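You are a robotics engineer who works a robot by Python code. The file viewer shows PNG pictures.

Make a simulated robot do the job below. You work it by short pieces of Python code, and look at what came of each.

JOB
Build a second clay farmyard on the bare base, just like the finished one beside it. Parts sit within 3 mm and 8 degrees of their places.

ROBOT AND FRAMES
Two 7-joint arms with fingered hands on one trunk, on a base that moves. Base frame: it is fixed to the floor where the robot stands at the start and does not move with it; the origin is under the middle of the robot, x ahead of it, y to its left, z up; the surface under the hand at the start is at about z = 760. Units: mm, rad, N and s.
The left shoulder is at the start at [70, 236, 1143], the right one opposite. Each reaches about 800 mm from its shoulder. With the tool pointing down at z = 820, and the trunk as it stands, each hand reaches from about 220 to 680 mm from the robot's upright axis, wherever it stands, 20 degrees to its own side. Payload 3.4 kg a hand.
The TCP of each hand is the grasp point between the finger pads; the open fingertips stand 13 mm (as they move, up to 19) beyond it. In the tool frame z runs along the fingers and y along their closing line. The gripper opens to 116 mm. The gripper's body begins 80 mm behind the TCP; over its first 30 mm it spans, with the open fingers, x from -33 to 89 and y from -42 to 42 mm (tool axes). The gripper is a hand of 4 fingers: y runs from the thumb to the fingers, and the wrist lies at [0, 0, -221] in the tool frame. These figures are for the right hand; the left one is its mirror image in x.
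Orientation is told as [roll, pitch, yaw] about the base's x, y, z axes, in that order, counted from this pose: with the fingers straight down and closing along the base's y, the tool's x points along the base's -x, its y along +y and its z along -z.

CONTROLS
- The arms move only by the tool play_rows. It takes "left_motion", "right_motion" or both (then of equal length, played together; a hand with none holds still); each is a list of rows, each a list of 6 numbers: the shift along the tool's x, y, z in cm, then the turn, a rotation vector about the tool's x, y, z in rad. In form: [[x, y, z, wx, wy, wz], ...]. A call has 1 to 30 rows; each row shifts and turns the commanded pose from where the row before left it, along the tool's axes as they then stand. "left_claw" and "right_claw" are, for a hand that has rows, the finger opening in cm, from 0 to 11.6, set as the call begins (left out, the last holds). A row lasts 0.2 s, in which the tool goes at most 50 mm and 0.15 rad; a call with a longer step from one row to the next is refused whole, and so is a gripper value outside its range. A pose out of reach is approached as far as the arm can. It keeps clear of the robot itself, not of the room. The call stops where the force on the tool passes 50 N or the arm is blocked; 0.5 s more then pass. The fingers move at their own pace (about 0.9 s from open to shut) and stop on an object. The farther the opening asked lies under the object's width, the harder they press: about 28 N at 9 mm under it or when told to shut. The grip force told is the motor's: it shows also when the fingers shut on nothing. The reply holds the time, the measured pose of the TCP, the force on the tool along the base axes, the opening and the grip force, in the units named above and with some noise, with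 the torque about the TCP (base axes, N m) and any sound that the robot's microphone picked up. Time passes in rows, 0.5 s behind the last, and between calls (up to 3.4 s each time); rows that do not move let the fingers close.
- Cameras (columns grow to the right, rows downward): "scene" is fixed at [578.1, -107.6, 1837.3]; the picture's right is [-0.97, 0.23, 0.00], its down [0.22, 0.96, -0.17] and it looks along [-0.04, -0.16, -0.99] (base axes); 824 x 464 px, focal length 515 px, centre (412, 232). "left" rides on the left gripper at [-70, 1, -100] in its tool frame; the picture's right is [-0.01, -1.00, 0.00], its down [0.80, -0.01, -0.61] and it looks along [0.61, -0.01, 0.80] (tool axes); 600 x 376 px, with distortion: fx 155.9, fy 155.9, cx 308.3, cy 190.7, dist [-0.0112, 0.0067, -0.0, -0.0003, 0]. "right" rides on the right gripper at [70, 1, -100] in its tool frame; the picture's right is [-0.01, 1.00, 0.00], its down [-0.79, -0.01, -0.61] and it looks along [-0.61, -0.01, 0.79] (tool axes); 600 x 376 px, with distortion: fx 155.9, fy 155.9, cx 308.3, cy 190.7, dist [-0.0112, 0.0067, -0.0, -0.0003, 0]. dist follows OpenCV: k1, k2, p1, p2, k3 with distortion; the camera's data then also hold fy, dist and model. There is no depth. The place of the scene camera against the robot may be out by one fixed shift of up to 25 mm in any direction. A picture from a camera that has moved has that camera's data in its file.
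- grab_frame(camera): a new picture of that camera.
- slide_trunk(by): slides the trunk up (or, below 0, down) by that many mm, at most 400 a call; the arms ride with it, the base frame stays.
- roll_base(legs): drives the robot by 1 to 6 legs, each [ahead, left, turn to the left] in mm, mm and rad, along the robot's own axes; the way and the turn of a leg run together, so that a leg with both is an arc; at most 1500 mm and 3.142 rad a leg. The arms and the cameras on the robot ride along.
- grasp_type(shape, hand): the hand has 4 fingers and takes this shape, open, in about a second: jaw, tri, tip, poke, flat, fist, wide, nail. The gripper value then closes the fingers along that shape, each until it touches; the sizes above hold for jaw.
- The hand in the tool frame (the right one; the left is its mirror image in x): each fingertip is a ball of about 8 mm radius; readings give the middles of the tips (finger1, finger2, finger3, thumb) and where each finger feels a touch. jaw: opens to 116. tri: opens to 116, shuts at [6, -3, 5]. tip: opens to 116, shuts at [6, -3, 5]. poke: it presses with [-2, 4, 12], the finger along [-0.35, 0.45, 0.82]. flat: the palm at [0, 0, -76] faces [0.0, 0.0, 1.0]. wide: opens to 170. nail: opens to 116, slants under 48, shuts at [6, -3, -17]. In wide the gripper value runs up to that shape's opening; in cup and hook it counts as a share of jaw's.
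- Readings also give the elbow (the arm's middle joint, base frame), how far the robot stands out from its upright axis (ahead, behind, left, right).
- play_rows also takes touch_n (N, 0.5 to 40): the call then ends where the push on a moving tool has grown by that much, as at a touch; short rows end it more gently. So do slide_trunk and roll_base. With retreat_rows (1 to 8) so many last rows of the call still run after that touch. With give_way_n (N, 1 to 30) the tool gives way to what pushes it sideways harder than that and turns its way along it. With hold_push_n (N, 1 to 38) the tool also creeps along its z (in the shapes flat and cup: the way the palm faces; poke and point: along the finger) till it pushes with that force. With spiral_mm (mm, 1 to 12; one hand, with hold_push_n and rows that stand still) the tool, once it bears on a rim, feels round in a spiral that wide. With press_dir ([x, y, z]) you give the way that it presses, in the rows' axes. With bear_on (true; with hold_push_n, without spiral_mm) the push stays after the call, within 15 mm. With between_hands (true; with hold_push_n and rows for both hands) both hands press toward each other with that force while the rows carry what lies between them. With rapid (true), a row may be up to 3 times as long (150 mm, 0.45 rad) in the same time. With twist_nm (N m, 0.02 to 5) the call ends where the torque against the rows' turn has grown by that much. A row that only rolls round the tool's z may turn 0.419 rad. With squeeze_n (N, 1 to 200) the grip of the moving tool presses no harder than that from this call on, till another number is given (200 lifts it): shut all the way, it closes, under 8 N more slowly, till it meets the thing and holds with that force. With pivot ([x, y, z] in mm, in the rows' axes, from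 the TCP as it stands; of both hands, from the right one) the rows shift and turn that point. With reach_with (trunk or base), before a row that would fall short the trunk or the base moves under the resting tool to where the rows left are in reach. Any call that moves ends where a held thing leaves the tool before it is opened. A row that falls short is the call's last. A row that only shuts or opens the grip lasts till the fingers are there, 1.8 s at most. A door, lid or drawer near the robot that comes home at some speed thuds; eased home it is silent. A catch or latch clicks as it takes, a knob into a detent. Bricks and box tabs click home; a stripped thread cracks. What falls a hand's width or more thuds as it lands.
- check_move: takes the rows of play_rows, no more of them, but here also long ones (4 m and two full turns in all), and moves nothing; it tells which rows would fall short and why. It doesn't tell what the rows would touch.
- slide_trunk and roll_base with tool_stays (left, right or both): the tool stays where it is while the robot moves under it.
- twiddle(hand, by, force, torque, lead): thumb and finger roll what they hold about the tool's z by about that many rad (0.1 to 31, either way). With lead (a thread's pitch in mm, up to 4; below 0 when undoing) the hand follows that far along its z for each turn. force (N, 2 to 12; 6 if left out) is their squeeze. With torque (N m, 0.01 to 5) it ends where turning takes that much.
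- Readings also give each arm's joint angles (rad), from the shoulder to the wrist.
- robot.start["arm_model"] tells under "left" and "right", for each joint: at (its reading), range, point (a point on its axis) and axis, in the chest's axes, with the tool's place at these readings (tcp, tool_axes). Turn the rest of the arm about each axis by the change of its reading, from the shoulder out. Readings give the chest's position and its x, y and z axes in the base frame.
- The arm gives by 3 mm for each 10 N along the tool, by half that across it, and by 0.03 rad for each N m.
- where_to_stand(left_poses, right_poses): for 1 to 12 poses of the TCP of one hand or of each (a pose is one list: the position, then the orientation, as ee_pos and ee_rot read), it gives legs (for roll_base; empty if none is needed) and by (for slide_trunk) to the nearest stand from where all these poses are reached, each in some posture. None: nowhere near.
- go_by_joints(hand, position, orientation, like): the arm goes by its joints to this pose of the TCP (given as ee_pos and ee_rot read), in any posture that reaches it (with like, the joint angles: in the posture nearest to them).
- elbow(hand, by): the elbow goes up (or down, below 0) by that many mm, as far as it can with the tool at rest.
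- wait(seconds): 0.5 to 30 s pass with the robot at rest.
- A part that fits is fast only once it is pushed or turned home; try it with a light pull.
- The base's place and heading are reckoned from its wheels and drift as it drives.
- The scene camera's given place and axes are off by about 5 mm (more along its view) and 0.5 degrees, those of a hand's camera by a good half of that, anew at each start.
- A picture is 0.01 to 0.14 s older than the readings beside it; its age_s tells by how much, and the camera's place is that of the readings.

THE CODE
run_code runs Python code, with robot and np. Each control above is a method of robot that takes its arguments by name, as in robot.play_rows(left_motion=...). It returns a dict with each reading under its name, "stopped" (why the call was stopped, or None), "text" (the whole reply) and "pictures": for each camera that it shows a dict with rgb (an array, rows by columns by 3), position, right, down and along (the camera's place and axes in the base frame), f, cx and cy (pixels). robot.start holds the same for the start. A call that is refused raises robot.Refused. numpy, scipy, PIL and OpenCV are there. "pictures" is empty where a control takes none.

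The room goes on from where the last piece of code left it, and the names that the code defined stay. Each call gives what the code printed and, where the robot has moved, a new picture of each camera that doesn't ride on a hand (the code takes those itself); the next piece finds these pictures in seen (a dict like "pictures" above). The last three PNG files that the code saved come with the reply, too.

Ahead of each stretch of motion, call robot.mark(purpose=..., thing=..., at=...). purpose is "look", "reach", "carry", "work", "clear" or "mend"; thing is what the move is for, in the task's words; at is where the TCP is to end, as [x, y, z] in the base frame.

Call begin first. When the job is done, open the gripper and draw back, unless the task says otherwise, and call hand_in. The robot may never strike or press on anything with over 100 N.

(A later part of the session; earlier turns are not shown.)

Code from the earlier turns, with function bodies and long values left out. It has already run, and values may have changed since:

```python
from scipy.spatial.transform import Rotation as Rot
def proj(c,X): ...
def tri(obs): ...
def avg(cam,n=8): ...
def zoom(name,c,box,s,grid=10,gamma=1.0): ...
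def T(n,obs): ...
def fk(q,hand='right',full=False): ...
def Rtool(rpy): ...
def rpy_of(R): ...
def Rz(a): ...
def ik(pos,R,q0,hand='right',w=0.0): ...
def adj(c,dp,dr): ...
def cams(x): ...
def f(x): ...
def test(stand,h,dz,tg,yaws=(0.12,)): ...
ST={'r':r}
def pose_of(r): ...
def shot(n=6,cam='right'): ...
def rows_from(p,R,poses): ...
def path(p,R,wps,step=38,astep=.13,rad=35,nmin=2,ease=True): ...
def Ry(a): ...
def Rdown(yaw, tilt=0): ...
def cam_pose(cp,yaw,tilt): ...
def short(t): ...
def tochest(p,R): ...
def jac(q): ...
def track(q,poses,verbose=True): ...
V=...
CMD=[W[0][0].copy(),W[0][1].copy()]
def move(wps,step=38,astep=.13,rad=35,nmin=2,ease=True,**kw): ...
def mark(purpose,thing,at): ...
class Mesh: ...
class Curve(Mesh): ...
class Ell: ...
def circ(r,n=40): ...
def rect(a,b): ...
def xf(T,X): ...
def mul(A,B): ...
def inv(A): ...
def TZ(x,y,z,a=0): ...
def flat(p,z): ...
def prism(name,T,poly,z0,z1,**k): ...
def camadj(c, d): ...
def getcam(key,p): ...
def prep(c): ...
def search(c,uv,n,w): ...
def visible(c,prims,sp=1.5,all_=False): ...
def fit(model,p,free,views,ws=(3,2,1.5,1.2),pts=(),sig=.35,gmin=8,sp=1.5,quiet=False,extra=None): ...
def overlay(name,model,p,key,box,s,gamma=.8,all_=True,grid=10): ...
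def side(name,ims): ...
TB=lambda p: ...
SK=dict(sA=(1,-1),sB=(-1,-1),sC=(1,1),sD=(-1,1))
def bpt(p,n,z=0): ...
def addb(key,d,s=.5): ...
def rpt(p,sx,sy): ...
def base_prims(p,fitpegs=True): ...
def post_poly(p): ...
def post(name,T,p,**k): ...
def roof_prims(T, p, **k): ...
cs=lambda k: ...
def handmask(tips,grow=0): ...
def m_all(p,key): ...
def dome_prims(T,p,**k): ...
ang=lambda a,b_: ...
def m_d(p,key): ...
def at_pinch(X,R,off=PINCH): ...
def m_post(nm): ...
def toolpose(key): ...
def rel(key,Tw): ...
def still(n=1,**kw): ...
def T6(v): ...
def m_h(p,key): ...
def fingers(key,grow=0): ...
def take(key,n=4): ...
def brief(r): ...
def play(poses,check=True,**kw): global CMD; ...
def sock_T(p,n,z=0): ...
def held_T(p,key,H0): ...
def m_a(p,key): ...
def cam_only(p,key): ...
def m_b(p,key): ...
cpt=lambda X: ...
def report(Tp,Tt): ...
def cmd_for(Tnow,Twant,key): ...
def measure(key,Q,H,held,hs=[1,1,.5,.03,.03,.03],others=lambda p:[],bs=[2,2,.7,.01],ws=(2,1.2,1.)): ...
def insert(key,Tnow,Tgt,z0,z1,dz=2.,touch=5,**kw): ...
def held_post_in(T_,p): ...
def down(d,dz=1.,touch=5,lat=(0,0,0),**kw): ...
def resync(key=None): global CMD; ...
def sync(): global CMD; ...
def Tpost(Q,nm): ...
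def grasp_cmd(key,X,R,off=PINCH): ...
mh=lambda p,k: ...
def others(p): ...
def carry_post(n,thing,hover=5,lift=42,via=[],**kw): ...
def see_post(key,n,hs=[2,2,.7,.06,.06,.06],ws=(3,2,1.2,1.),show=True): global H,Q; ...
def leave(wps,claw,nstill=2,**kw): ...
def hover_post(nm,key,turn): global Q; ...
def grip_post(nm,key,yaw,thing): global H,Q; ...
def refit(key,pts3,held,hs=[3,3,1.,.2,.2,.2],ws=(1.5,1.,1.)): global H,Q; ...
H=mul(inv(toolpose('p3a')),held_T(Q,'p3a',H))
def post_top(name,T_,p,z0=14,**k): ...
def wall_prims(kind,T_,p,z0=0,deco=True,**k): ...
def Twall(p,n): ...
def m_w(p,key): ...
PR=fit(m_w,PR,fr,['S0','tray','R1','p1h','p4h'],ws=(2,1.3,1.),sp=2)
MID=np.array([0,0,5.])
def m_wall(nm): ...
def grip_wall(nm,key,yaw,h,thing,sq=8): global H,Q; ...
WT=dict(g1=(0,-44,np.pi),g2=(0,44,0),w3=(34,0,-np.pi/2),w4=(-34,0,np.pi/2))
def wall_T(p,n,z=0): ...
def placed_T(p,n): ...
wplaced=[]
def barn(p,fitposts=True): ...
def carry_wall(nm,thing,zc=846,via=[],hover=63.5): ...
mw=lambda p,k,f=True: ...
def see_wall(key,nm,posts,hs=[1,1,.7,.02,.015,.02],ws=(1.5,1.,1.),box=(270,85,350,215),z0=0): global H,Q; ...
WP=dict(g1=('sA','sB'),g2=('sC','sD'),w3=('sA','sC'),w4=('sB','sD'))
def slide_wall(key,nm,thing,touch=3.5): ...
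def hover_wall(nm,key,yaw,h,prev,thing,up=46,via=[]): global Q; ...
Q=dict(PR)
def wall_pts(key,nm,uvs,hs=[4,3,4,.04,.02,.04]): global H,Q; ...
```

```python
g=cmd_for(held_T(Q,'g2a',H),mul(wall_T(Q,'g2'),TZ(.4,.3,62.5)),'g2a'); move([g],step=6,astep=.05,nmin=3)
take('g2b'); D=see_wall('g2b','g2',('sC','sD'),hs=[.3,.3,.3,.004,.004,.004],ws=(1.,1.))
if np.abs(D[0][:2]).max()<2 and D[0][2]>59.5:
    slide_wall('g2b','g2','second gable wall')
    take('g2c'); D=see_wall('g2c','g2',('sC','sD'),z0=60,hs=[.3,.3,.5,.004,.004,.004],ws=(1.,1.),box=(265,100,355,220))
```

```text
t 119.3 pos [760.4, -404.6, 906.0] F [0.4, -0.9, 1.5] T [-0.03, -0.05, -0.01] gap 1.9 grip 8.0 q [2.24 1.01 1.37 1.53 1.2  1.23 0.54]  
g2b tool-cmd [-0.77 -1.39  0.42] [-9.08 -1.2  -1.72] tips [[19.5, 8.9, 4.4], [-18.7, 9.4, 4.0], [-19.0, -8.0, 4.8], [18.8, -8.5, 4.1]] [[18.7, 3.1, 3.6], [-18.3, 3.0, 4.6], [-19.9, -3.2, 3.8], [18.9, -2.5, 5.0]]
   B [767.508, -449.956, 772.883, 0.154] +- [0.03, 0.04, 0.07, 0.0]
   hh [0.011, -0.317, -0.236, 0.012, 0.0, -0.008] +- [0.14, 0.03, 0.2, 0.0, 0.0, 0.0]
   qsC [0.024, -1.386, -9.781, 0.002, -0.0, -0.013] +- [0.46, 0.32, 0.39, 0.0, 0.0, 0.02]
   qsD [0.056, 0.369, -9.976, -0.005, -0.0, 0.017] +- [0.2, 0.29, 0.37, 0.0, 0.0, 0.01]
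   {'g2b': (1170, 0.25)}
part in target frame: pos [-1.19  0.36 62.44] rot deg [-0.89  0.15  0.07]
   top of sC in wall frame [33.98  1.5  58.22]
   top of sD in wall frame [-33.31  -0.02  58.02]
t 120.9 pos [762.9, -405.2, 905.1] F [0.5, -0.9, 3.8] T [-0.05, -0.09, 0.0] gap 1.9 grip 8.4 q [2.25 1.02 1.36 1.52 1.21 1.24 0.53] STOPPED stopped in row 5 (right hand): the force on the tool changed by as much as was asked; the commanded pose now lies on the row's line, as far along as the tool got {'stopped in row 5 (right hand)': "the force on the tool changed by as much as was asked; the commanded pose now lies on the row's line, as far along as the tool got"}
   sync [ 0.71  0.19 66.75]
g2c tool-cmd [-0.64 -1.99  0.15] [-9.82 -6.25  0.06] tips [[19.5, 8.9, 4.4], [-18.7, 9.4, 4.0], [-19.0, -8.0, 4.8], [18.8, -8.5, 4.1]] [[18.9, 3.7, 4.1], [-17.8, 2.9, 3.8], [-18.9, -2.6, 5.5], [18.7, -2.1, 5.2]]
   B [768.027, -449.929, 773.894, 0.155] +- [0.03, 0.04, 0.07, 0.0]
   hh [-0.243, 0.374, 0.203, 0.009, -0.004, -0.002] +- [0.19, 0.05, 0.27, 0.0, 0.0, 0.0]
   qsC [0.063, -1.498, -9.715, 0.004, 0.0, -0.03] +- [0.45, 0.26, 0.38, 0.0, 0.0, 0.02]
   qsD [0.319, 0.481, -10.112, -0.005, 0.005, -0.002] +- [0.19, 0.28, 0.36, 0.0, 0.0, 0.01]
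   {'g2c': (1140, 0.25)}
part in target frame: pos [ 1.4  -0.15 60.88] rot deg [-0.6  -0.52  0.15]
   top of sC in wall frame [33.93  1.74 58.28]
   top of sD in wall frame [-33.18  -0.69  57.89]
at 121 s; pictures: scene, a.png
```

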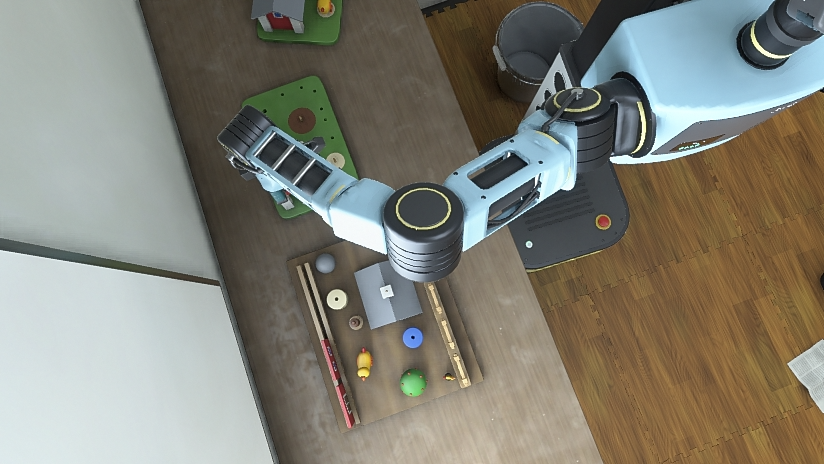

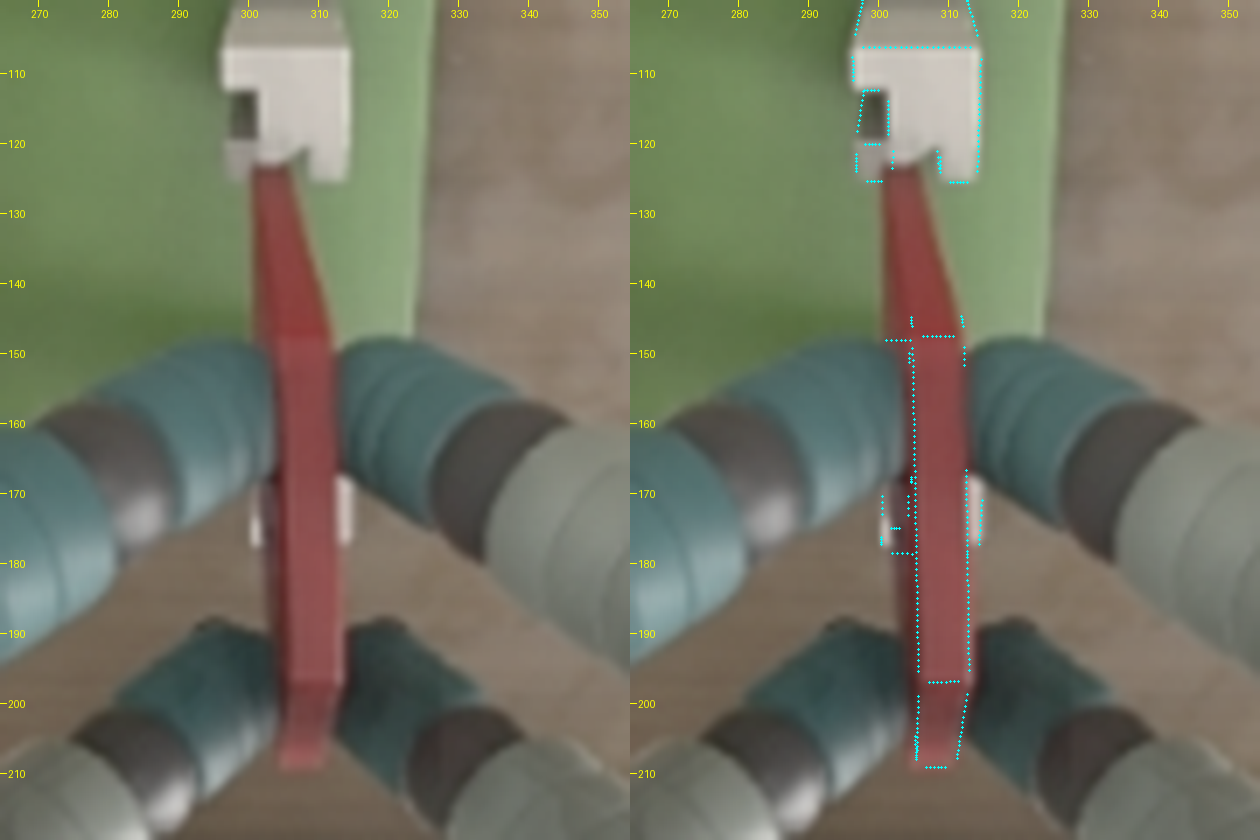

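```python
wall_pts('g2c','g2',[(303.2,123.3),(308,147.7),(309.5,196.8),(307.7,209.3)],hs=[2,3,2,.1,.02,.04])
report(held_T(Q,'g2c',H),wall_T(Q,'g2'))
mw=lambda p,k:base_prims(p)+barn(p)+wall_prims('g2',held_T(p,k,H),p)
side('a.png',[zoom(None,V['g2b'],(285,95,330,215),9,gamma=.7),zoom(None,V['g2c'],(285,95,330,215),9,gamma=.7),overlay(None,mw,Q,'g2c',(285,95,330,215),9,gamma=.7)])
```

```text
hh [-0.248, -0.569, 0.305, 0.036, -0.006, 0.002] +- [0.33, 0.14, 0.5, 0.0, 0.0, 0.01]
   {'pts': (4, 0.05)}
H [-2.   -4.52 70.  ] [ 4.33 -0.89  0.78]
part in target frame: pos [ 2.09 -3.11 60.72] rot deg [-2.68 -0.9   0.01]
at 121 s; pictures: a.png
```

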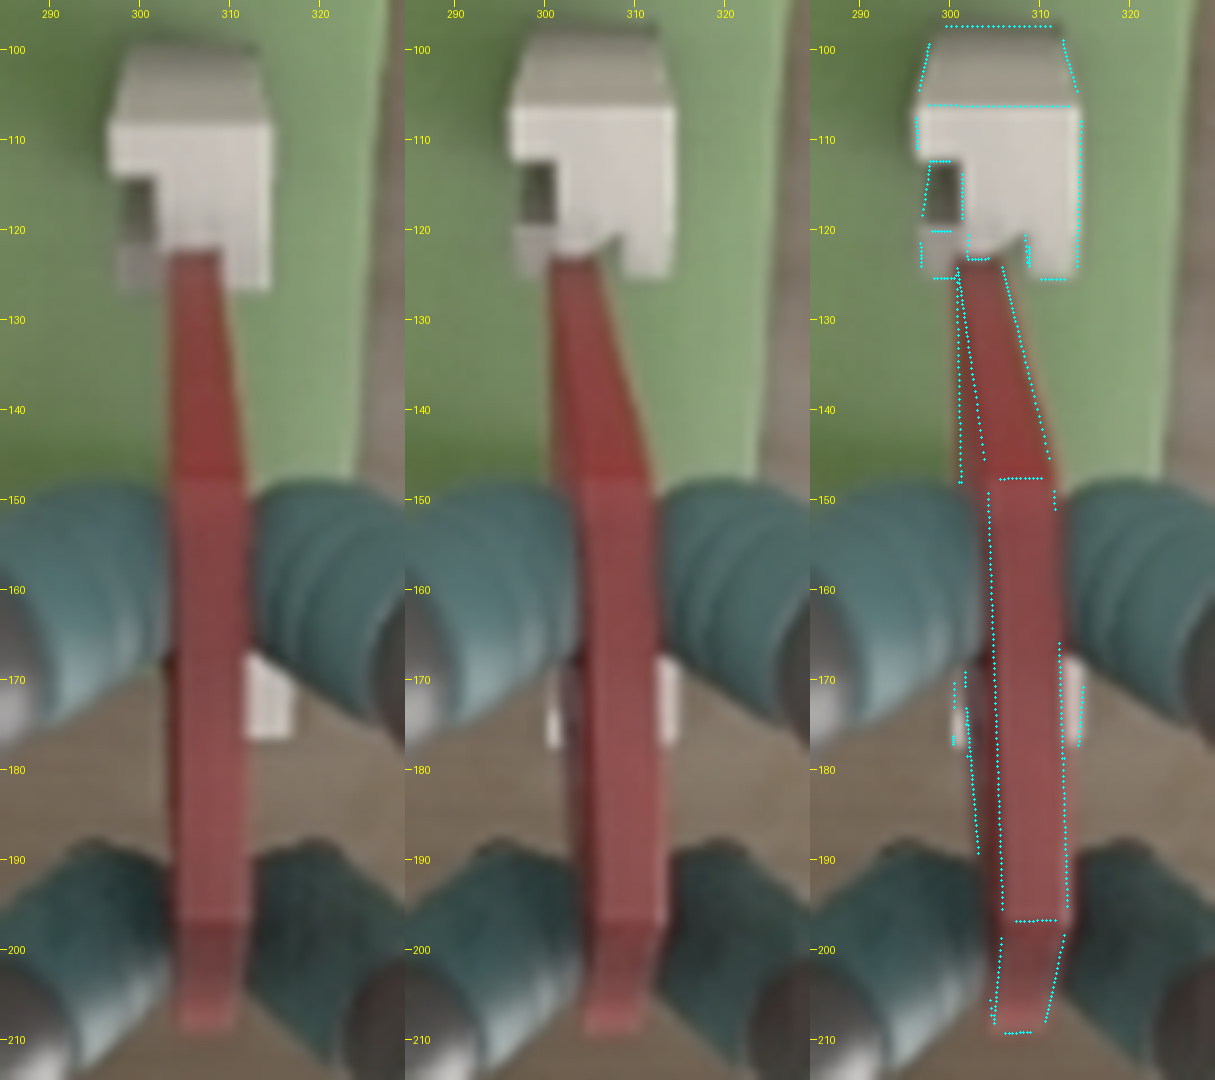

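```python
V['S1']=shot(6,'scene'); PR['d_S1']=np.zeros(6)
Q2=dict(PR)
for k in ('g2a','g2b','g2c','g1h','g2h','g1a'): Q2['d_'+k]=np.zeros(6)
Q2['wg1']=np.zeros(6)
def wT(p,n): v=p['w'+n]; return mul(wall_T(p,n),(np.array(v[:3]),Rot.from_rotvec(v[3:]).as_matrix()))
def m_barn(p,key):
    pr=base_prims(p)+[post_top('pl'+n,placed_T(p,n),p,z0=12) for n in SK]
    if key.startswith('g2'): pr+=wall_prims('g1',wT(p,'g1'),p)
    if key in HW: pr+=wall_prims('g1',HW[key],p,fit=False,deco=False)
    return pr
HW={'g2c':held_T(Q,'g2c',H)}; HW['g2a']=mul(toolpose('g2a'),(np.array([-1.08,-.2,70.4]),np.diag([-1.,1,-1]))); HW['g2b']=mul(toolpose('g2b'),(np.array([-1.08,-1.2,70.4]),np.diag([-1.,1,-1]))); HW['g1a']=mul(toolpose('g1a'),(np.array([0,-1.2,70.]),np.diag([1.,-1,-1])))
vs=['g2a','g2b','g1h','g1a','g2h']
Q2=fit(m_barn,Q2,{'d_'+k:[1.5,1.5,1.5,3,3,3] for k in vs},vs,ws=(3,1.5),sp=2,quiet=True)
Q2=fit(m_barn,Q2,{**{'d_'+k:[1.5,1.5,1.5,3,3,3] for k in vs},**{'q'+n:[1,1,3,.005,.005,.02] for n in SK},'wg1':[1,1,.01,.01,.005,.01],'ge':3,'ga':3,'gwz':3},vs,ws=(2,1.5,1),sp=1.5)
side('a.png',[overlay(None,m_barn,Q2,'g2b',(160,80,330,200),6),overlay(None,m_barn,Q2,'g1h',(245,205,325,280),9)])
```

```text
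d_g2a [0.526, -0.6, 0.166, -0.996, 2.045, 3.166] +- [0.16, 0.21, 0.19, 0.93, 0.64, 0.56]
   d_g2b [1.13, 1.371, 0.086, -0.385, 1.423, 0.337] +- [0.16, 0.22, 0.2, 0.97, 0.68, 0.58]
   d_g1h [0.919, -0.607, -0.213, -1.066, 5.959, -0.49] +- [0.52, 0.64, 0.63, 1.94, 1.82, 1.81]
   d_g1a [-0.775, -0.824, -0.368, -0.958, 4.76, 3.171] +- [0.27, 0.23, 0.2, 1.21, 0.89, 0.7]
   d_g2h [-0.0, -0.0, -0.0, 0.0, 0.0, 0.0] +- [1.5, 1.5, 1.5, 3.0, 3.0, 3.0]
   qsA [0.437, -0.101, -7.549, 0.002, -0.006, -0.019] +- [0.21, 0.22, 0.45, 0.0, 0.0, 0.01]
   qsB [0.357, -0.417, -8.315, -0.002, 0.0, 0.008] +- [0.11, 0.2, 0.24, 0.0, 0.0, 0.0]
   qsC [-0.147, -0.183, -8.165, -0.003, -0.002, -0.013] +- [0.21, 0.23, 0.25, 0.0, 0.0, 0.01]
   qsD [-0.06, 0.319, -8.033, -0.002, 0.001, -0.002] +- [0.17, 0.15, 0.21, 0.0, 0.0, 0.0]
   wg1 [0.789, -0.171, 0.0, 0.021, 0.0, 0.012] +- [0.34, 0.11, 0.01, 0.0, 0.0, 0.0]
   ge 71.895 +- 0.53
   ga 90.024 +- 0.57
   gwz 54.928 +- 3.0
   {'g2a': (736, 0.23), 'g2b': (683, 0.25), 'g1h': (313, 0.27), 'g1a': (624, 0.24)}
at 121 s; pictures: a.png
```

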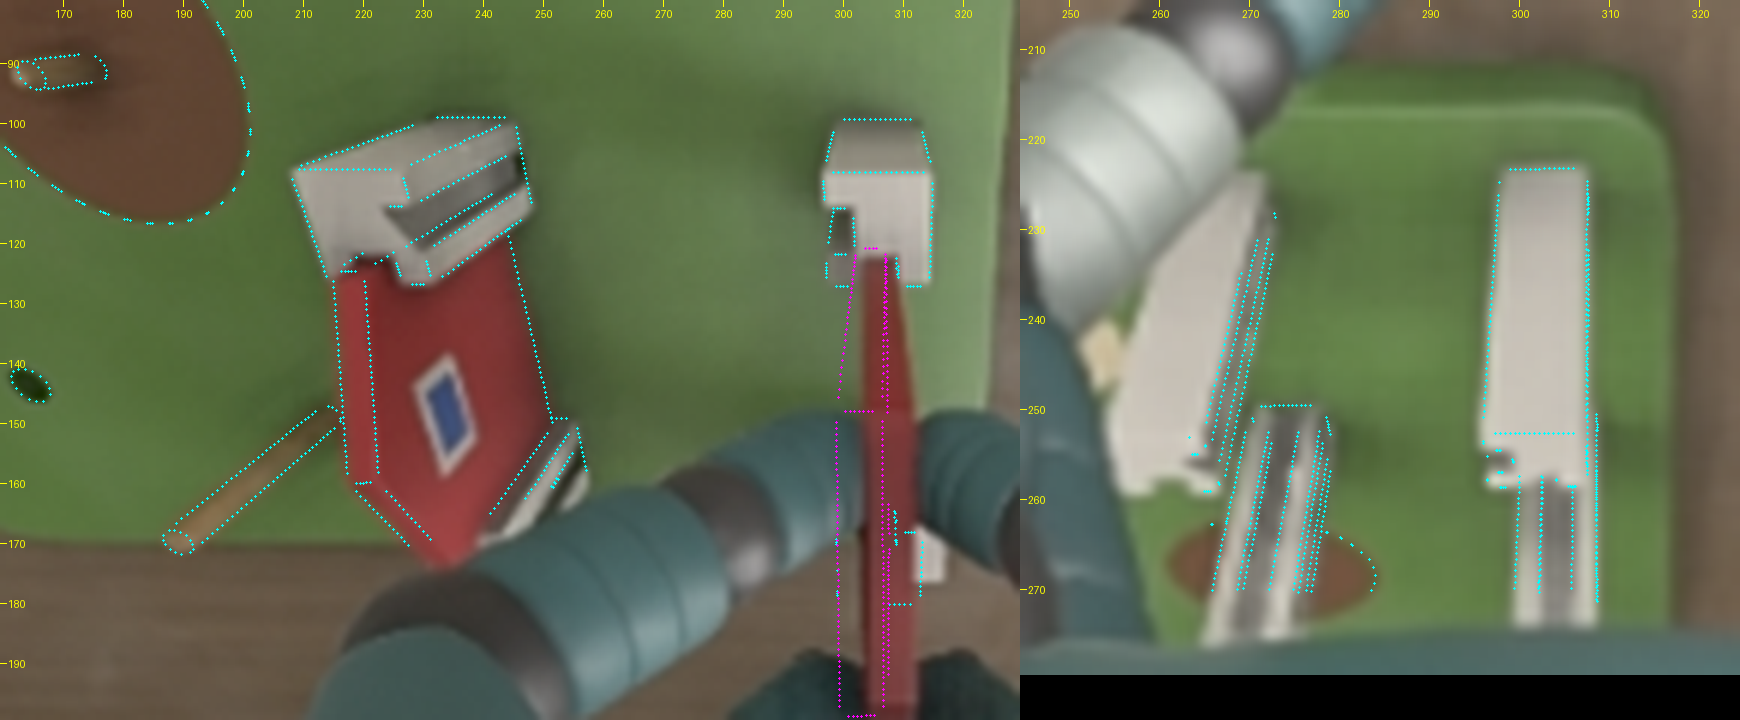

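```python
for p_ in (PR,Q): p_.update(ge=70.,ga=88.,lh=60.,gwz=56.8,lwz=37.3,zt=767.7)
for n in SK: PR['q'+n]=np.r_[Q2['q'+n][:2],-8.3,0,0,0]; Q['q'+n]=PR['q'+n].copy()
def wall_pts(key,nm,uvs,hs=[4,3,4,.04,.02,.04]):
    global Q,H
    s=np.sign((H[1].T@[1,0,0])[0])
    X=[[s*29,0,0],[s*29,0,70],[0,0,88],[-s*29,0,70]] if nm[0]=='g' else [[s*39,0,0],[s*39,0,60],[-s*39,0,60]]
    pts=[((lambda p,X=x:xf(held_T(p,key,H),X)),key,np.array(uv,float),.3) for x,uv in zip(X,uvs) if uv is not None]
    Q['hh']=np.zeros(6); Q=fit(lambda p,k:[],Q,dict(hh=hs),[],ws=(1,1),pts=pts)
    H=mul(inv(toolpose(key)),held_T(Q,key,H)); Q['hh']=np.zeros(6); print('H',H[0],np.degrees(Rot.from_matrix(H[1]@np.diag([s,-s,-1])).as_rotvec()))
H=mul(H,TZ(0,0,-2))
wall_pts('g2c','g2',[(303.2,123.3),(308,147.7),(309.5,196.8),(307.7,209.3)],hs=[2,3,2,.1,.02,.04])
report(held_T(Q,'g2c',H),wall_T(Q,'g2'))
g=cmd_for(held_T(Q,'g2c',H),mul(wall_T(Q,'g2'),TZ(.2,0,64.5)),'g2c')
mark('mend','second gable wall',g[0])
play([(CMD[0]+[0,0,3],CMD[1]),(CMD[0]+[0,0,6],CMD[1]),((CMD[0]+[0,0,6]+g[0])/2,Rot.from_matrix([CMD[1],g[1]]).mean().as_matrix()),g])
take('g2d')
zoom('b.png',V['g2d'],(285,95,330,215),10,gamma=.7)
```

```text
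hh [-0.195, 0.007, 0.313, -0.001, -0.005, -0.0] +- [0.33, 0.14, 0.51, 0.0, 0.0, 0.01]
   {'pts': (4, 0.07)}
H [-2.55 -4.61 72.2 ] [ 4.28 -1.17  0.79]
part in target frame: pos [ 2.64 -3.13 58.51] rot deg [-2.63 -1.17  0.  ]
t 122.3 pos [761.3, -405.0, 910.1] F [0.9, 1.3, 0.3] T [0.0, -0.01, -0.01] gap 1.9 grip 7.5 q [2.28 1.06 1.32 1.48 1.21 1.32 0.53]  
g2d tool-cmd [-1.25 -0.25 -1.53] [-2.49  1.43  0.9 ] tips [[19.5, 8.9, 4.4], [-18.7, 9.4, 4.0], [-19.0, -8.0, 4.8], [18.8, -8.5, 4.1]] [[19.0, 4.7, 4.1], [-18.1, 2.7, 3.8], [-19.9, -3.6, 4.2], [18.3, -1.9, 5.6]]
at 122 s; pictures: scene, b.png
```

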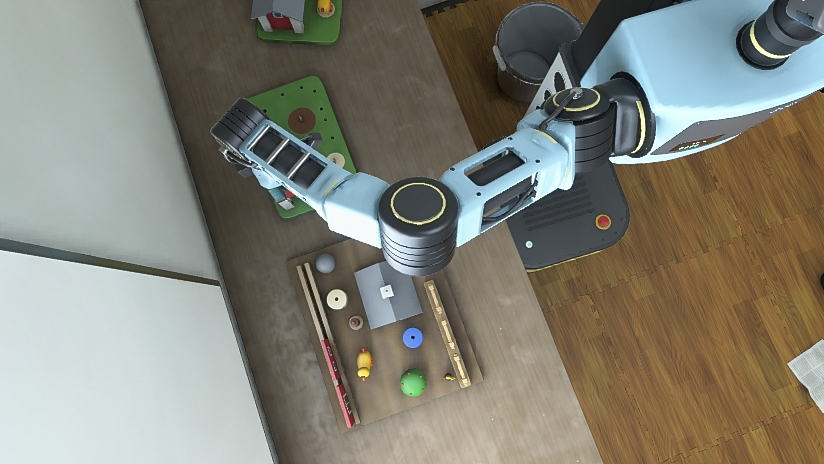

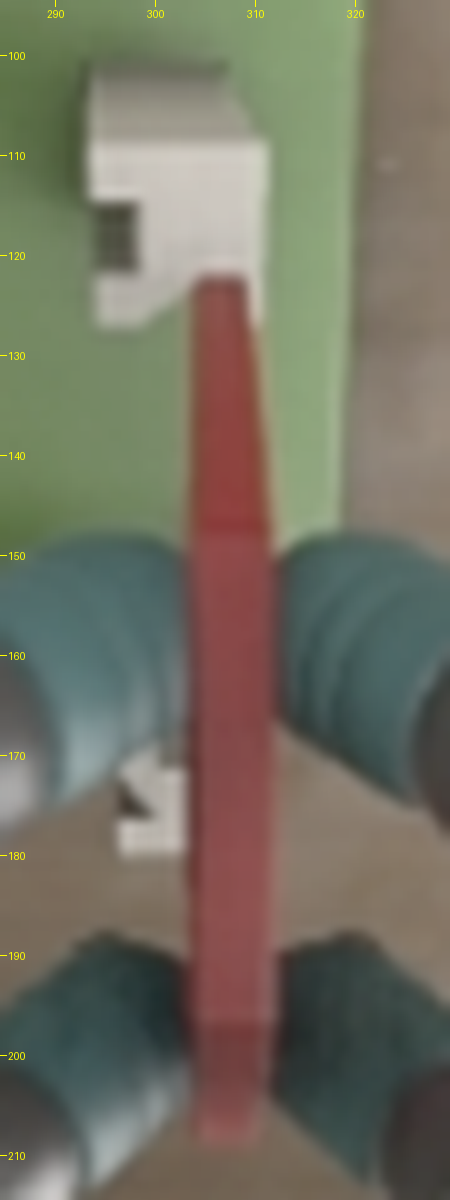

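```python
wall_pts('g2d','g2',[(306.4,122),(307.4,147.5),(307.7,196.6),(307.3,209)],hs=[2,3,2,.1,.02,.04])
D=see_wall('g2d','g2',('sC','sD'),hs=[.3,.1,.3,.002,.004,.003],ws=(1.5,1.,1.))
c=np.mean([xf(inv(wall_T(Q,'g2')),xf(placed_T(Q,n),[0,0,68])) for n in WP['g2']],0)
g=cmd_for(held_T(Q,'g2d',H),mul(wall_T(Q,'g2'),TZ(c[0],c[1],63.5)),'g2d'); move([g],step=6,astep=.05,nmin=3)
take('g2e'); D=see_wall('g2e','g2',('sC','sD'),hs=[.3,.3,.3,.006,.004,.004],ws=(1.5,1.,1.))
```

```text
hh [0.467, -0.248, -0.379, -0.053, 0.011, -0.001] +- [0.34, 0.14, 0.52, 0.0, 0.0, 0.01]
   {'pts': (4, 0.07)}
H [-1.34 -1.23 72.21] [ 1.22 -0.51  0.72]
   B [767.724, -448.378, 772.792, 0.156] +- [0.03, 0.04, 0.07, 0.0]
   hh [-0.007, 0.318, -0.158, 0.004, 0.003, -0.002] +- [0.15, 0.03, 0.21, 0.0, 0.0, 0.0]
   qsC [-0.202, -0.189, -8.356, 0.0, -0.001, -0.003] +- [0.36, 0.34, 0.38, 0.0, 0.0, 0.02]
   qsD [-0.502, 0.597, -8.544, 0.0, 0.003, -0.007] +- [0.2, 0.29, 0.37, 0.0, 0.0, 0.01]
   {'g2d': (1143, 0.27)}
part in target frame: pos [-1.97  4.3  64.41] rot deg [3.32 1.21 0.21]
   top of sC in wall frame [34.3   0.19 59.64]
   top of sD in wall frame [-33.4    0.32  59.46]
t 123.3 pos [761.0, -405.1, 909.2] F [-0.3, 0.6, -1.1] T [0.01, -0.01, -0.01] gap 0.0 grip 8.6 q [2.25 1.01 1.36 1.53 1.2  1.24 0.53]  
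g2e tool-cmd [-1.71 -1.18 -1.9 ] [-7.24 -1.69  3.19] tips [[19.5, 8.9, 4.4], [-19.3, 8.2, 3.6], [-18.5, -9.3, 4.6], [18.8, -8.4, 4.7]] [[18.4, 3.0, 5.5], [-17.4, 3.0, 3.7], [-18.4, -2.8, 3.8], [19.1, -2.2, 5.2]]
   B [767.667, -449.699, 773.025, 0.155] +- [0.03, 0.04, 0.07, 0.0]
   hh [0.185, -0.099, -0.176, -0.034, -0.0, 0.005] +- [0.14, 0.03, 0.21, 0.0, 0.0, 0.0]
   qsC [0.145, -0.058, -8.395, 0.001, 0.0, 0.005] +- [0.37, 0.3, 0.37, 0.0, 0.0, 0.02]
   qsD [-0.283, 0.547, -8.748, 0.001, -0.002, 0.001] +- [0.19, 0.29, 0.36, 0.0, 0.0, 0.01]
   {'g2e': (1131, 0.25)}
part in target frame: pos [ 0.04  2.53 63.14] rot deg [ 1.68 -0.13 -0.1 ]
   top of sC in wall frame [33.85  0.12 59.61]
   top of sD in wall frame [-33.55   0.41  59.25]
at 123 s; pictures: scene, a.png
```

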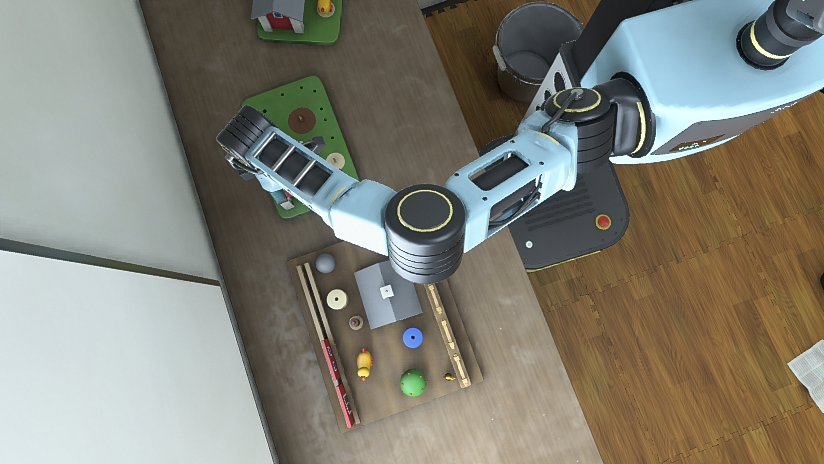

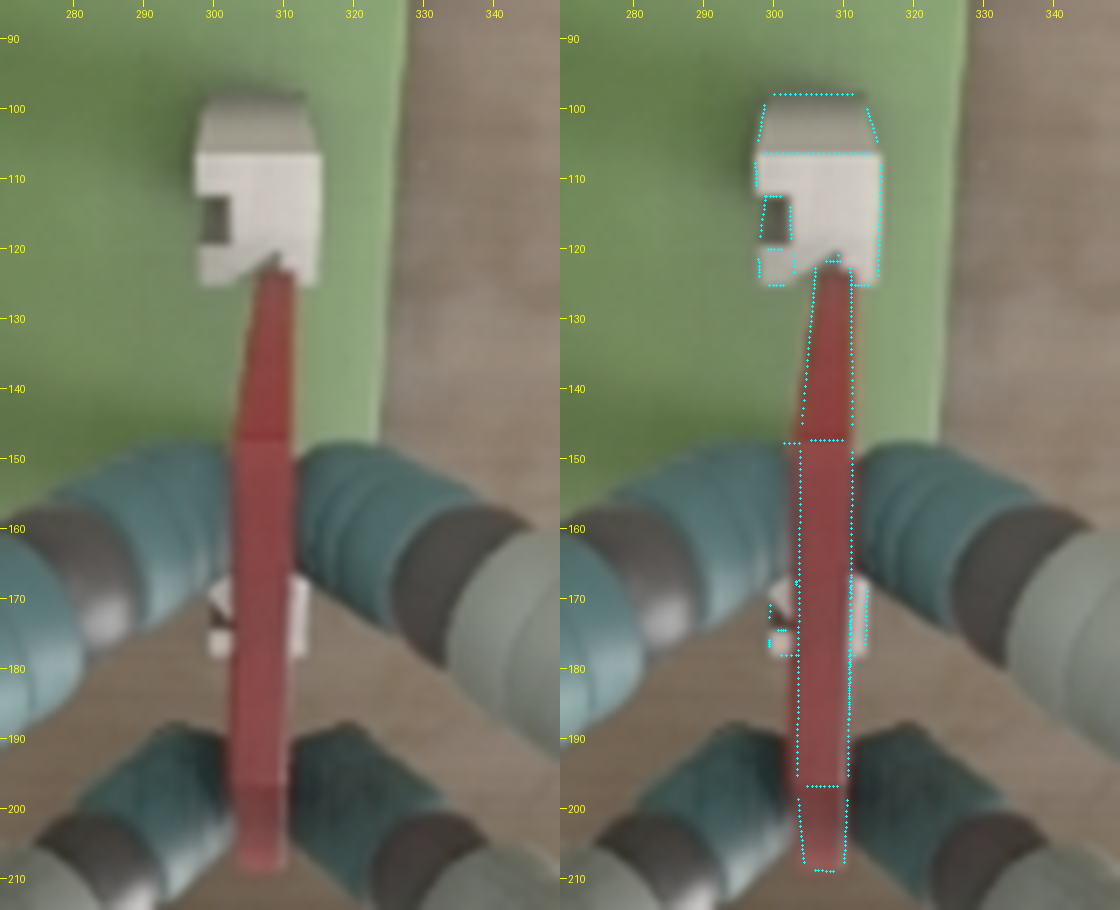

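```python
wall_pts('g2e','g2',[(309,123.1),(307.2,147.5),(306.7,196.6),(306.8,209)],hs=[.5,3,.5,.1,.02,.04])
report(held_T(Q,'g2e',H),wall_T(Q,'g2'))
def slide_wall(key,nm,thing,touch=2.5,z0=63.,keep_roll=False):
    c=np.mean([xf(inv(wall_T(Q,nm)),xf(placed_T(Q,n),[0,0,68])) for n in WP[nm]],0)
    Tg=mul(wall_T(Q,nm),TZ(.8*c[0],.8*c[1],0)); g=cmd_for(held_T(Q,key,H),mul(Tg,TZ(0,0,z0)),key)
    zs=[z0,z0,z0-1.5,z0-3,z0-4.5,z0-6,z0-8,z0-11]+list(np.arange(47,6,-5.))+[4,2,0,-1.5,-3,-4.5]
    mark('work',thing,g[0]-[0,0,z0])
    r=play([(g[0]+[0,0,z-z0],g[1]) for z in zs],touch_n=touch)
    if r['stopped']: sync()
slide_wall('g2e','g2','second gable wall')
take('g2f'); zoom('b.png',V['g2f'],(280,95,335,220),8,gamma=.7)
```

```text
hh [-0.216, -0.191, 0.357, -0.008, -0.014, 0.002] +- [0.24, 0.15, 0.36, 0.0, 0.0, 0.01]
   {'pts': (4, 0.21)}
H [-2.17  1.27 71.98] [-0.98 -1.18  1.  ]
part in target frame: pos [ 1.21  2.82 63.09] rot deg [ 2.12 -0.95 -0.23]
t 128.5 pos [761.3, -405.8, 845.5] F [-0.5, 0.2, -0.3] T [0.0, -0.04, -0.04] gap 1.2 grip 8.2 q [2.22 1.09 1.53 1.49 1.18 1.06 0.56] STOPPED stopped in row 23 (right hand): the force on the tool changed by as much as was asked; the commanded pose now lies on the row's line, as far along as the tool got {'stopped in row 23 (right hand)': "the force on the tool changed by as much as was asked; the commanded pose now lies on the row's line, as far along as the tool got"}
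   sync [-0.34 -0.87  3.19]
g2f tool-cmd [-1.43 -1.11  0.06] [-4.77 -4.65  7.42] tips [[19.5, 8.9, 4.4], [-19.3, 8.2, 3.6], [-18.5, -9.3, 4.6], [18.8, -8.4, 4.7]] [[19.0, 3.8, 3.5], [-17.6, 2.5, 3.7], [-19.0, -2.5, 4.4], [19.5, -1.7, 4.7]]
at 128 s; pictures: scene, b.png
```

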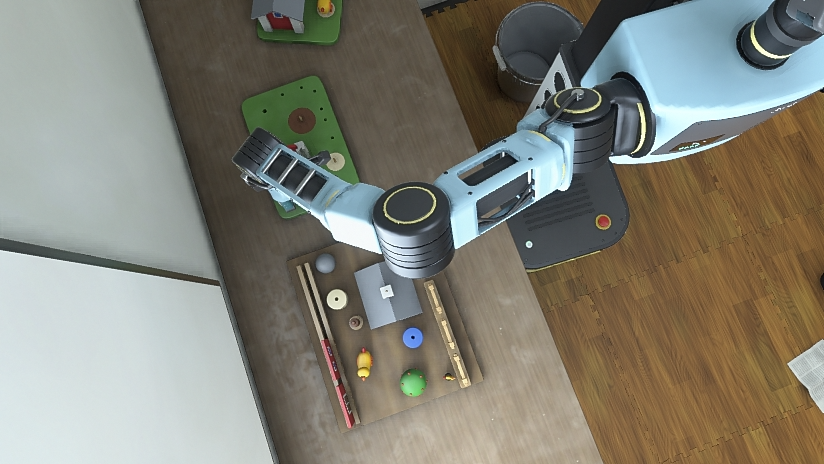

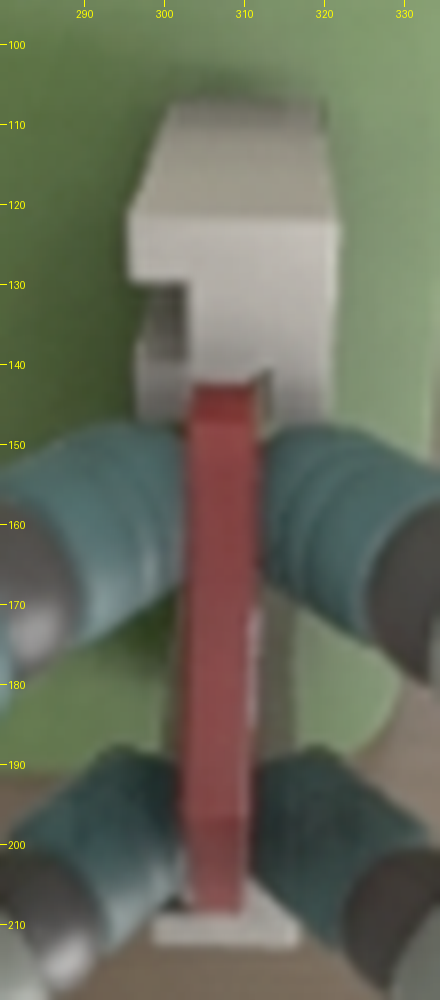

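```python
wplaced.append('g2')
g=at_pinch([PR['w3'][0]+18,PR['w3'][1]+2,PR['zt']+86],Rdown(PR['w3'][2]),MID)
mark('clear','second gable wall',CMD[0]+[0,0,44])
still(1,right_claw=2.2)
mark('reach','window wall',g[0]-[18,2,48])
z=CMD[0][2]+44
move([(np.r_[CMD[0][:2],z],CMD[1]),(np.r_[g[0][0],g[0][1]-40,z-8],g[1]),g],rad=[16,24],step=38)
take('w3h')
Q=fit(m_wall('w3'),PR,{'w3':[2,2,.02,.01],'zt':.5},['w3h'],ws=(3,2,1.2,1.),sp=1)
side('a.png',[zoom(None,V['w3h'],(280,70,380,240),6,gamma=.8),overlay(None,m_wall('w3'),Q,'w3h',(280,70,380,240),6)])
```

```text
t 129.6 pos [760.9, -405.6, 845.0] F [0.07, -0.12, 0.44] T [0.0, -0.01, -0.02] gap 21.1 grip 0.1 q [2.22 1.09 1.54 1.49 1.18 1.06 0.56]  
t 134.1 pos [779.8, -72.4, 857.0] F [0.1, 1.4, -0.1] T [-0.03, 0.01, -0.01] gap 21.1 grip 0.2 q [ 1.97  0.74  2.09  1.06  0.86  1.09 -0.02]  
w3h tool-cmd [-2.44 -0.91 -2.96] [-3.59 -1.74 -0.86] tips [[18.8, 19.6, 4.0], [-19.0, 18.7, 3.9], [-19.7, -19.0, 5.1], [18.6, -19.2, 4.3]] None
   w3 [763.437, -73.279, 1.698, 0.025] +- [0.21, 0.15, 0.0, 0.0]
   zt 767.905 +- 0.47
   {'w3h': (172, 0.36)}
at 134 s; pictures: scene, a.png
```

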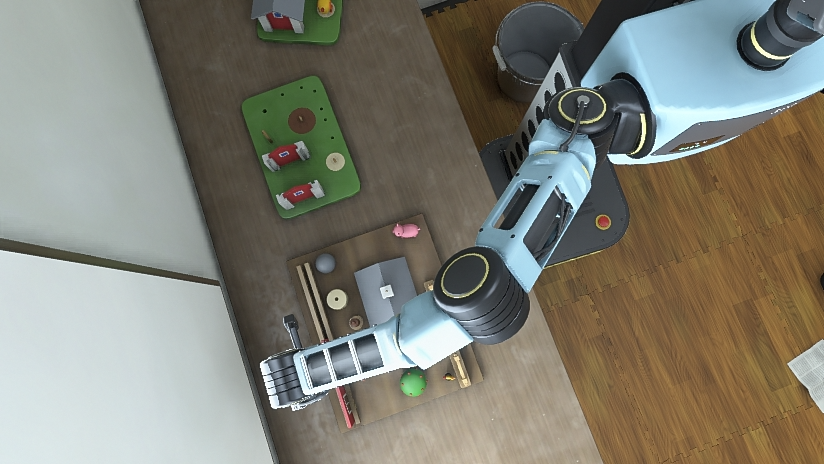

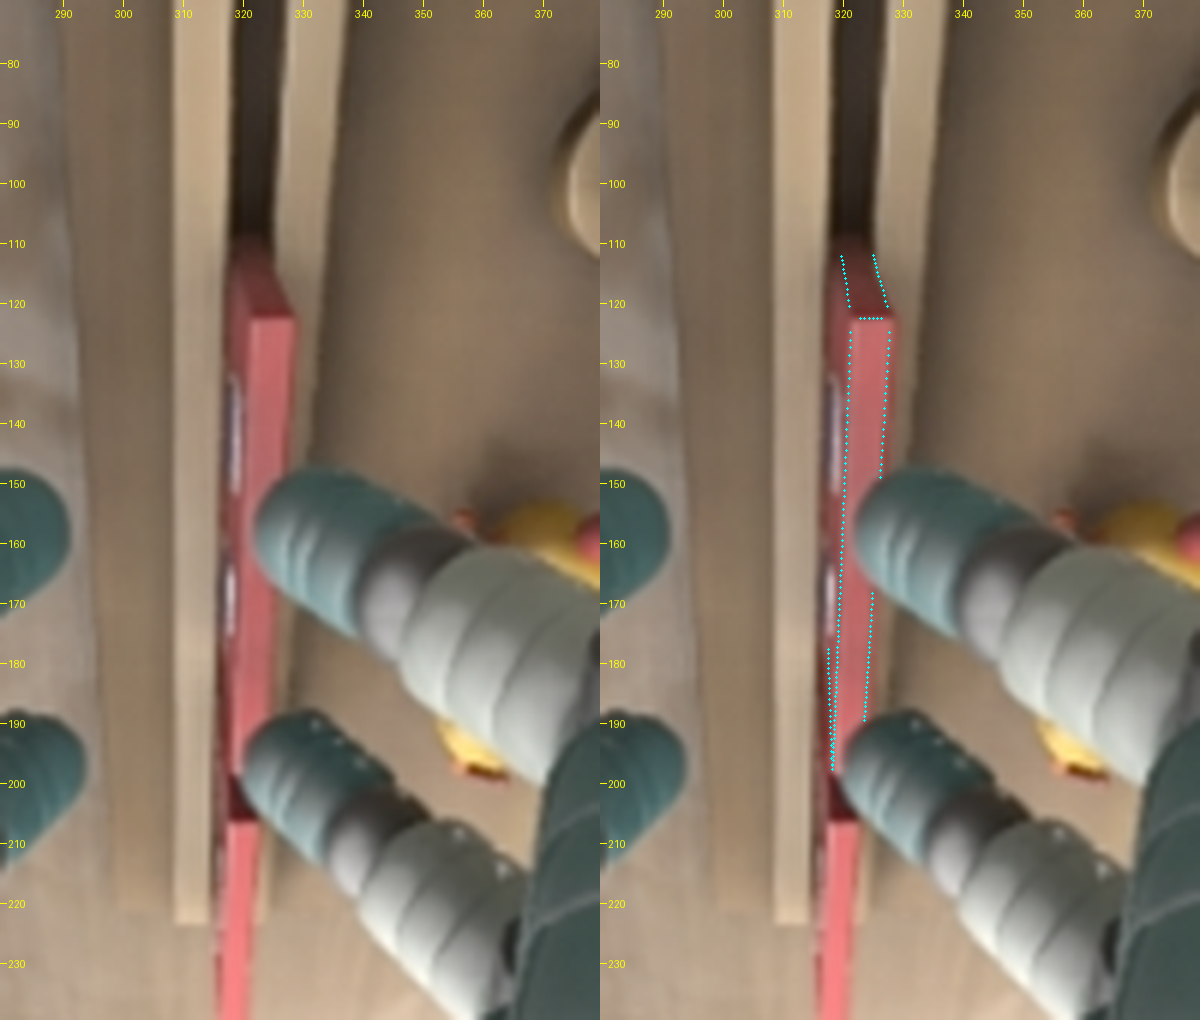

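```python
WT['w3']=(34,0,np.pi/2)
def grip_wall(nm,key,yaw,h,thing,sq=8):
    global Q,H
    Tw=Twall(Q,nm); g=grasp_cmd(key,xf(Tw,[0,0,h]),Rdown(yaw),np.array([0,0,5.])); mark('reach',thing,g[0])
    move([(g[0]+[0,0,78-h],g[1]),g],step=18,rad=6)
    still(6,right_claw=0,squeeze_n=sq)
    k2=nm+'g'; take(k2)
    H=(np.array([0,0,h+5.]),np.diag([-1.,1,-1])); Q['hh']=np.zeros(6)
    zoom('b.png',V[k2],(280,90,335,250),7,gamma=.7)
grip_wall('w3','w3h',Q['w3'][2],38,'window wall')
```

```text
t 135.5 pos [765.4, -72.4, 812.9] F [-0.2, -0.1, -0.5] T [0.03, -0.03, 0.02] gap 21.1 grip 0.1 q [ 1.89  0.74  2.19  1.11  0.89  0.99 -0.04]  
t 137.4 pos [765.6, -72.9, 813.0] F [0.16, 0.05, 0.28] T [-0.05, -0.02, 0.01] gap 0.0 grip 7.9 q [ 1.89  0.73  2.19  1.11  0.89  0.99 -0.04]  
w3g tool-cmd [-2.06 -0.8  -0.72] [-8.63 -3.89  0.93] tips [[18.8, 10.2, 5.2], [-19.0, 10.0, 3.8], [-19.5, -7.8, 3.6], [19.3, -5.5, 4.6]] [[19.2, 4.8, 4.9], [-17.7, 3.4, 4.6], [-18.8, -1.7, 3.9], [17.9, -0.6, 4.9]]
at 137 s; pictures: scene, b.png
```

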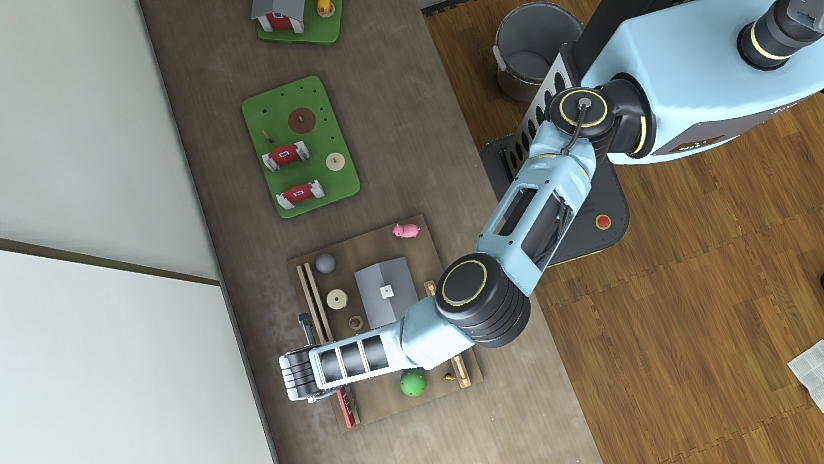

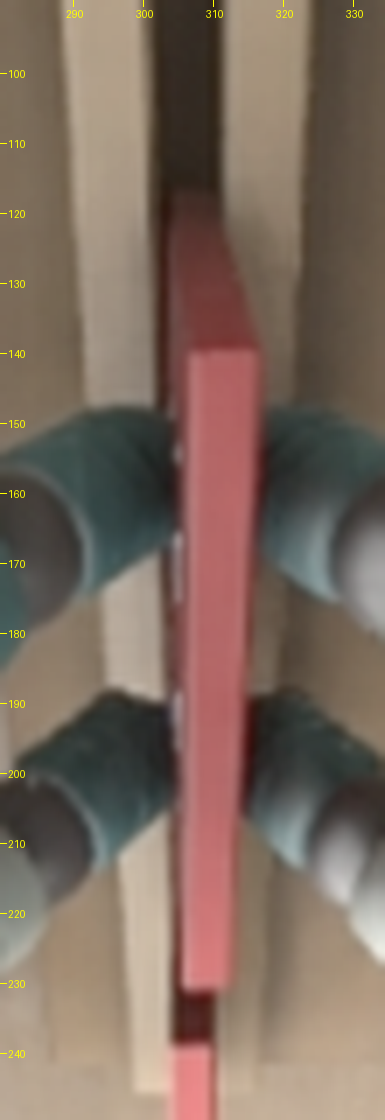

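```python
H=(np.array([0,1.,42.]),np.diag([-1.,1,-1]))
wall_pts('w3g','w3',[(307,116.7),(311.3,139.3),(308.7,231)],hs=[2,3,1,.1,.01,.04])
H=(np.array([H[0][0],.5,H[0][2]]),np.diag([-1.,1,-1]))
sync()
carry_wall('w3','window wall',zc=860,hover=67)
take('w3a'); Q=dict(PR); Q['hh']=np.zeros(6)
zoom('b.png',V['w3a'],(270,85,350,250),7,gamma=.7)
```

```text
hh [1.458, 0.44, 1.306, 0.047, -0.004, 0.024] +- [0.44, 0.13, 0.65, 0.01, 0.01, 0.0]
   {'pts': (3, 0.05)}
H [ 1.32 -0.75 43.23] [ 2.7  -0.22  1.35]
   sync [-0.59 -0.63 -1.06]
t 141.6 pos [805.5, -441.9, 886.8] F [-0.5, 0.1, -0.2] T [-0.03, -0.01, 0.0] gap 0.0 grip 8.1 q [ 2.59  1.2   1.16  1.22  1.03  1.17 -0.9 ]  
w3a tool-cmd [ 2.09 -0.02  1.81] [-4.06  2.24 -0.21] tips [[18.8, 10.2, 5.2], [-18.9, 9.1, 4.4], [-19.5, -7.8, 3.6], [19.3, -5.5, 4.6]] [[19.5, 4.7, 6.0], [-17.7, 3.9, 4.6], [-18.9, -1.5, 3.6], [17.9, -0.6, 4.7]]
at 142 s; pictures: scene, b.png
```

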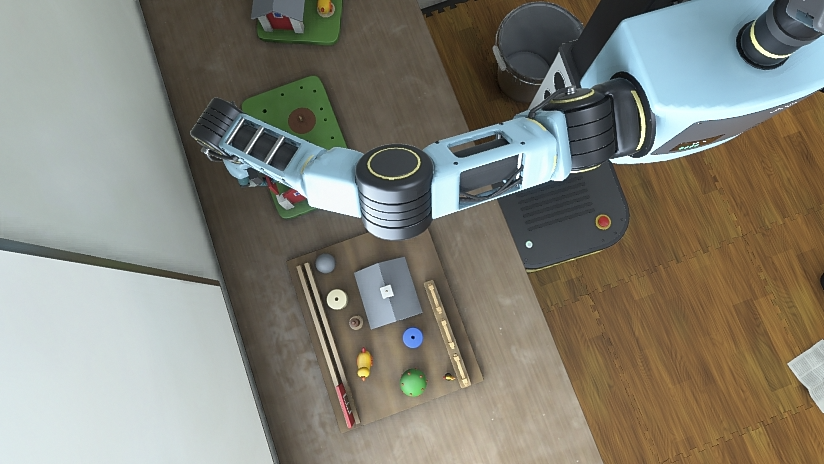

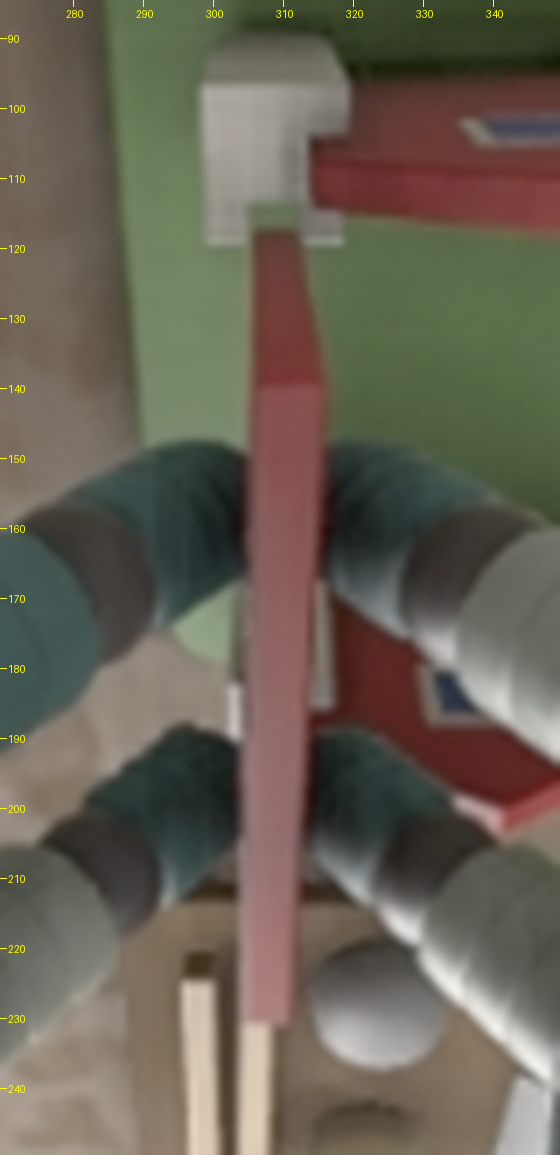

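```python
wall_pts('w3a','w3',[(309,117.3),(311,139.3),(307.5,230.7)],hs=[1,3,.7,.1,.01,.04])
_wp=wall_prims
def wall_prims(kind,T_,p,z0=0,deco=False,**k): return _wp(kind,T_,p,z0,deco,**k)
D=see_wall('w3a','w3',SK,hs=[.3,.15,.3,.004,.004,.003],ws=(1.5,1.,1.),box=(275,85,345,240))
```

```text
hh [0.092, 1.245, 0.43, 0.016, -0.002, 0.034] +- [0.37, 0.13, 0.53, 0.01, 0.01, 0.0]
   {'pts': (3, 0.04)}
H [ 1.33  0.52 43.62] [ 0.92 -0.13  1.97]
   B [768.409, -448.045, 772.771, 0.156] +- [0.06, 0.04, 0.11, 0.0]
   hh [0.316, -0.269, -0.559, 0.003, 0.006, 0.009] +- [0.14, 0.02, 0.21, 0.0, 0.0, 0.0]
   qsA [0.664, -0.81, -8.645, -0.002, 0.0, -0.014] +- [0.27, 0.22, 0.33, 0.0, 0.0, 0.01]
   qsB [0.159, 0.444, -9.019, 0.001, -0.005, -0.002] +- [0.31, 0.14, 0.33, 0.0, 0.0, 0.0]
   qsC [-0.199, -0.66, -8.367, 0.002, 0.001, 0.009] +- [0.28, 0.38, 0.36, 0.0, 0.0, 0.01]
   qsD [-0.106, 0.396, -8.3, 0.0, 0.0, 0.001] +- [0.5, 0.4, 0.4, 0.0, 0.0, 0.02]
   {'w3a': (981, 0.32)}
part in target frame: pos [-1.43 -2.49 69.42] rot deg [-0.94  0.41 -2.51]
   top of sA in wall frame [-43.33  -0.71  59.35]
   top of sC in wall frame [44.79 -0.13 59.63]
at 142 s; pictures: a.png
```

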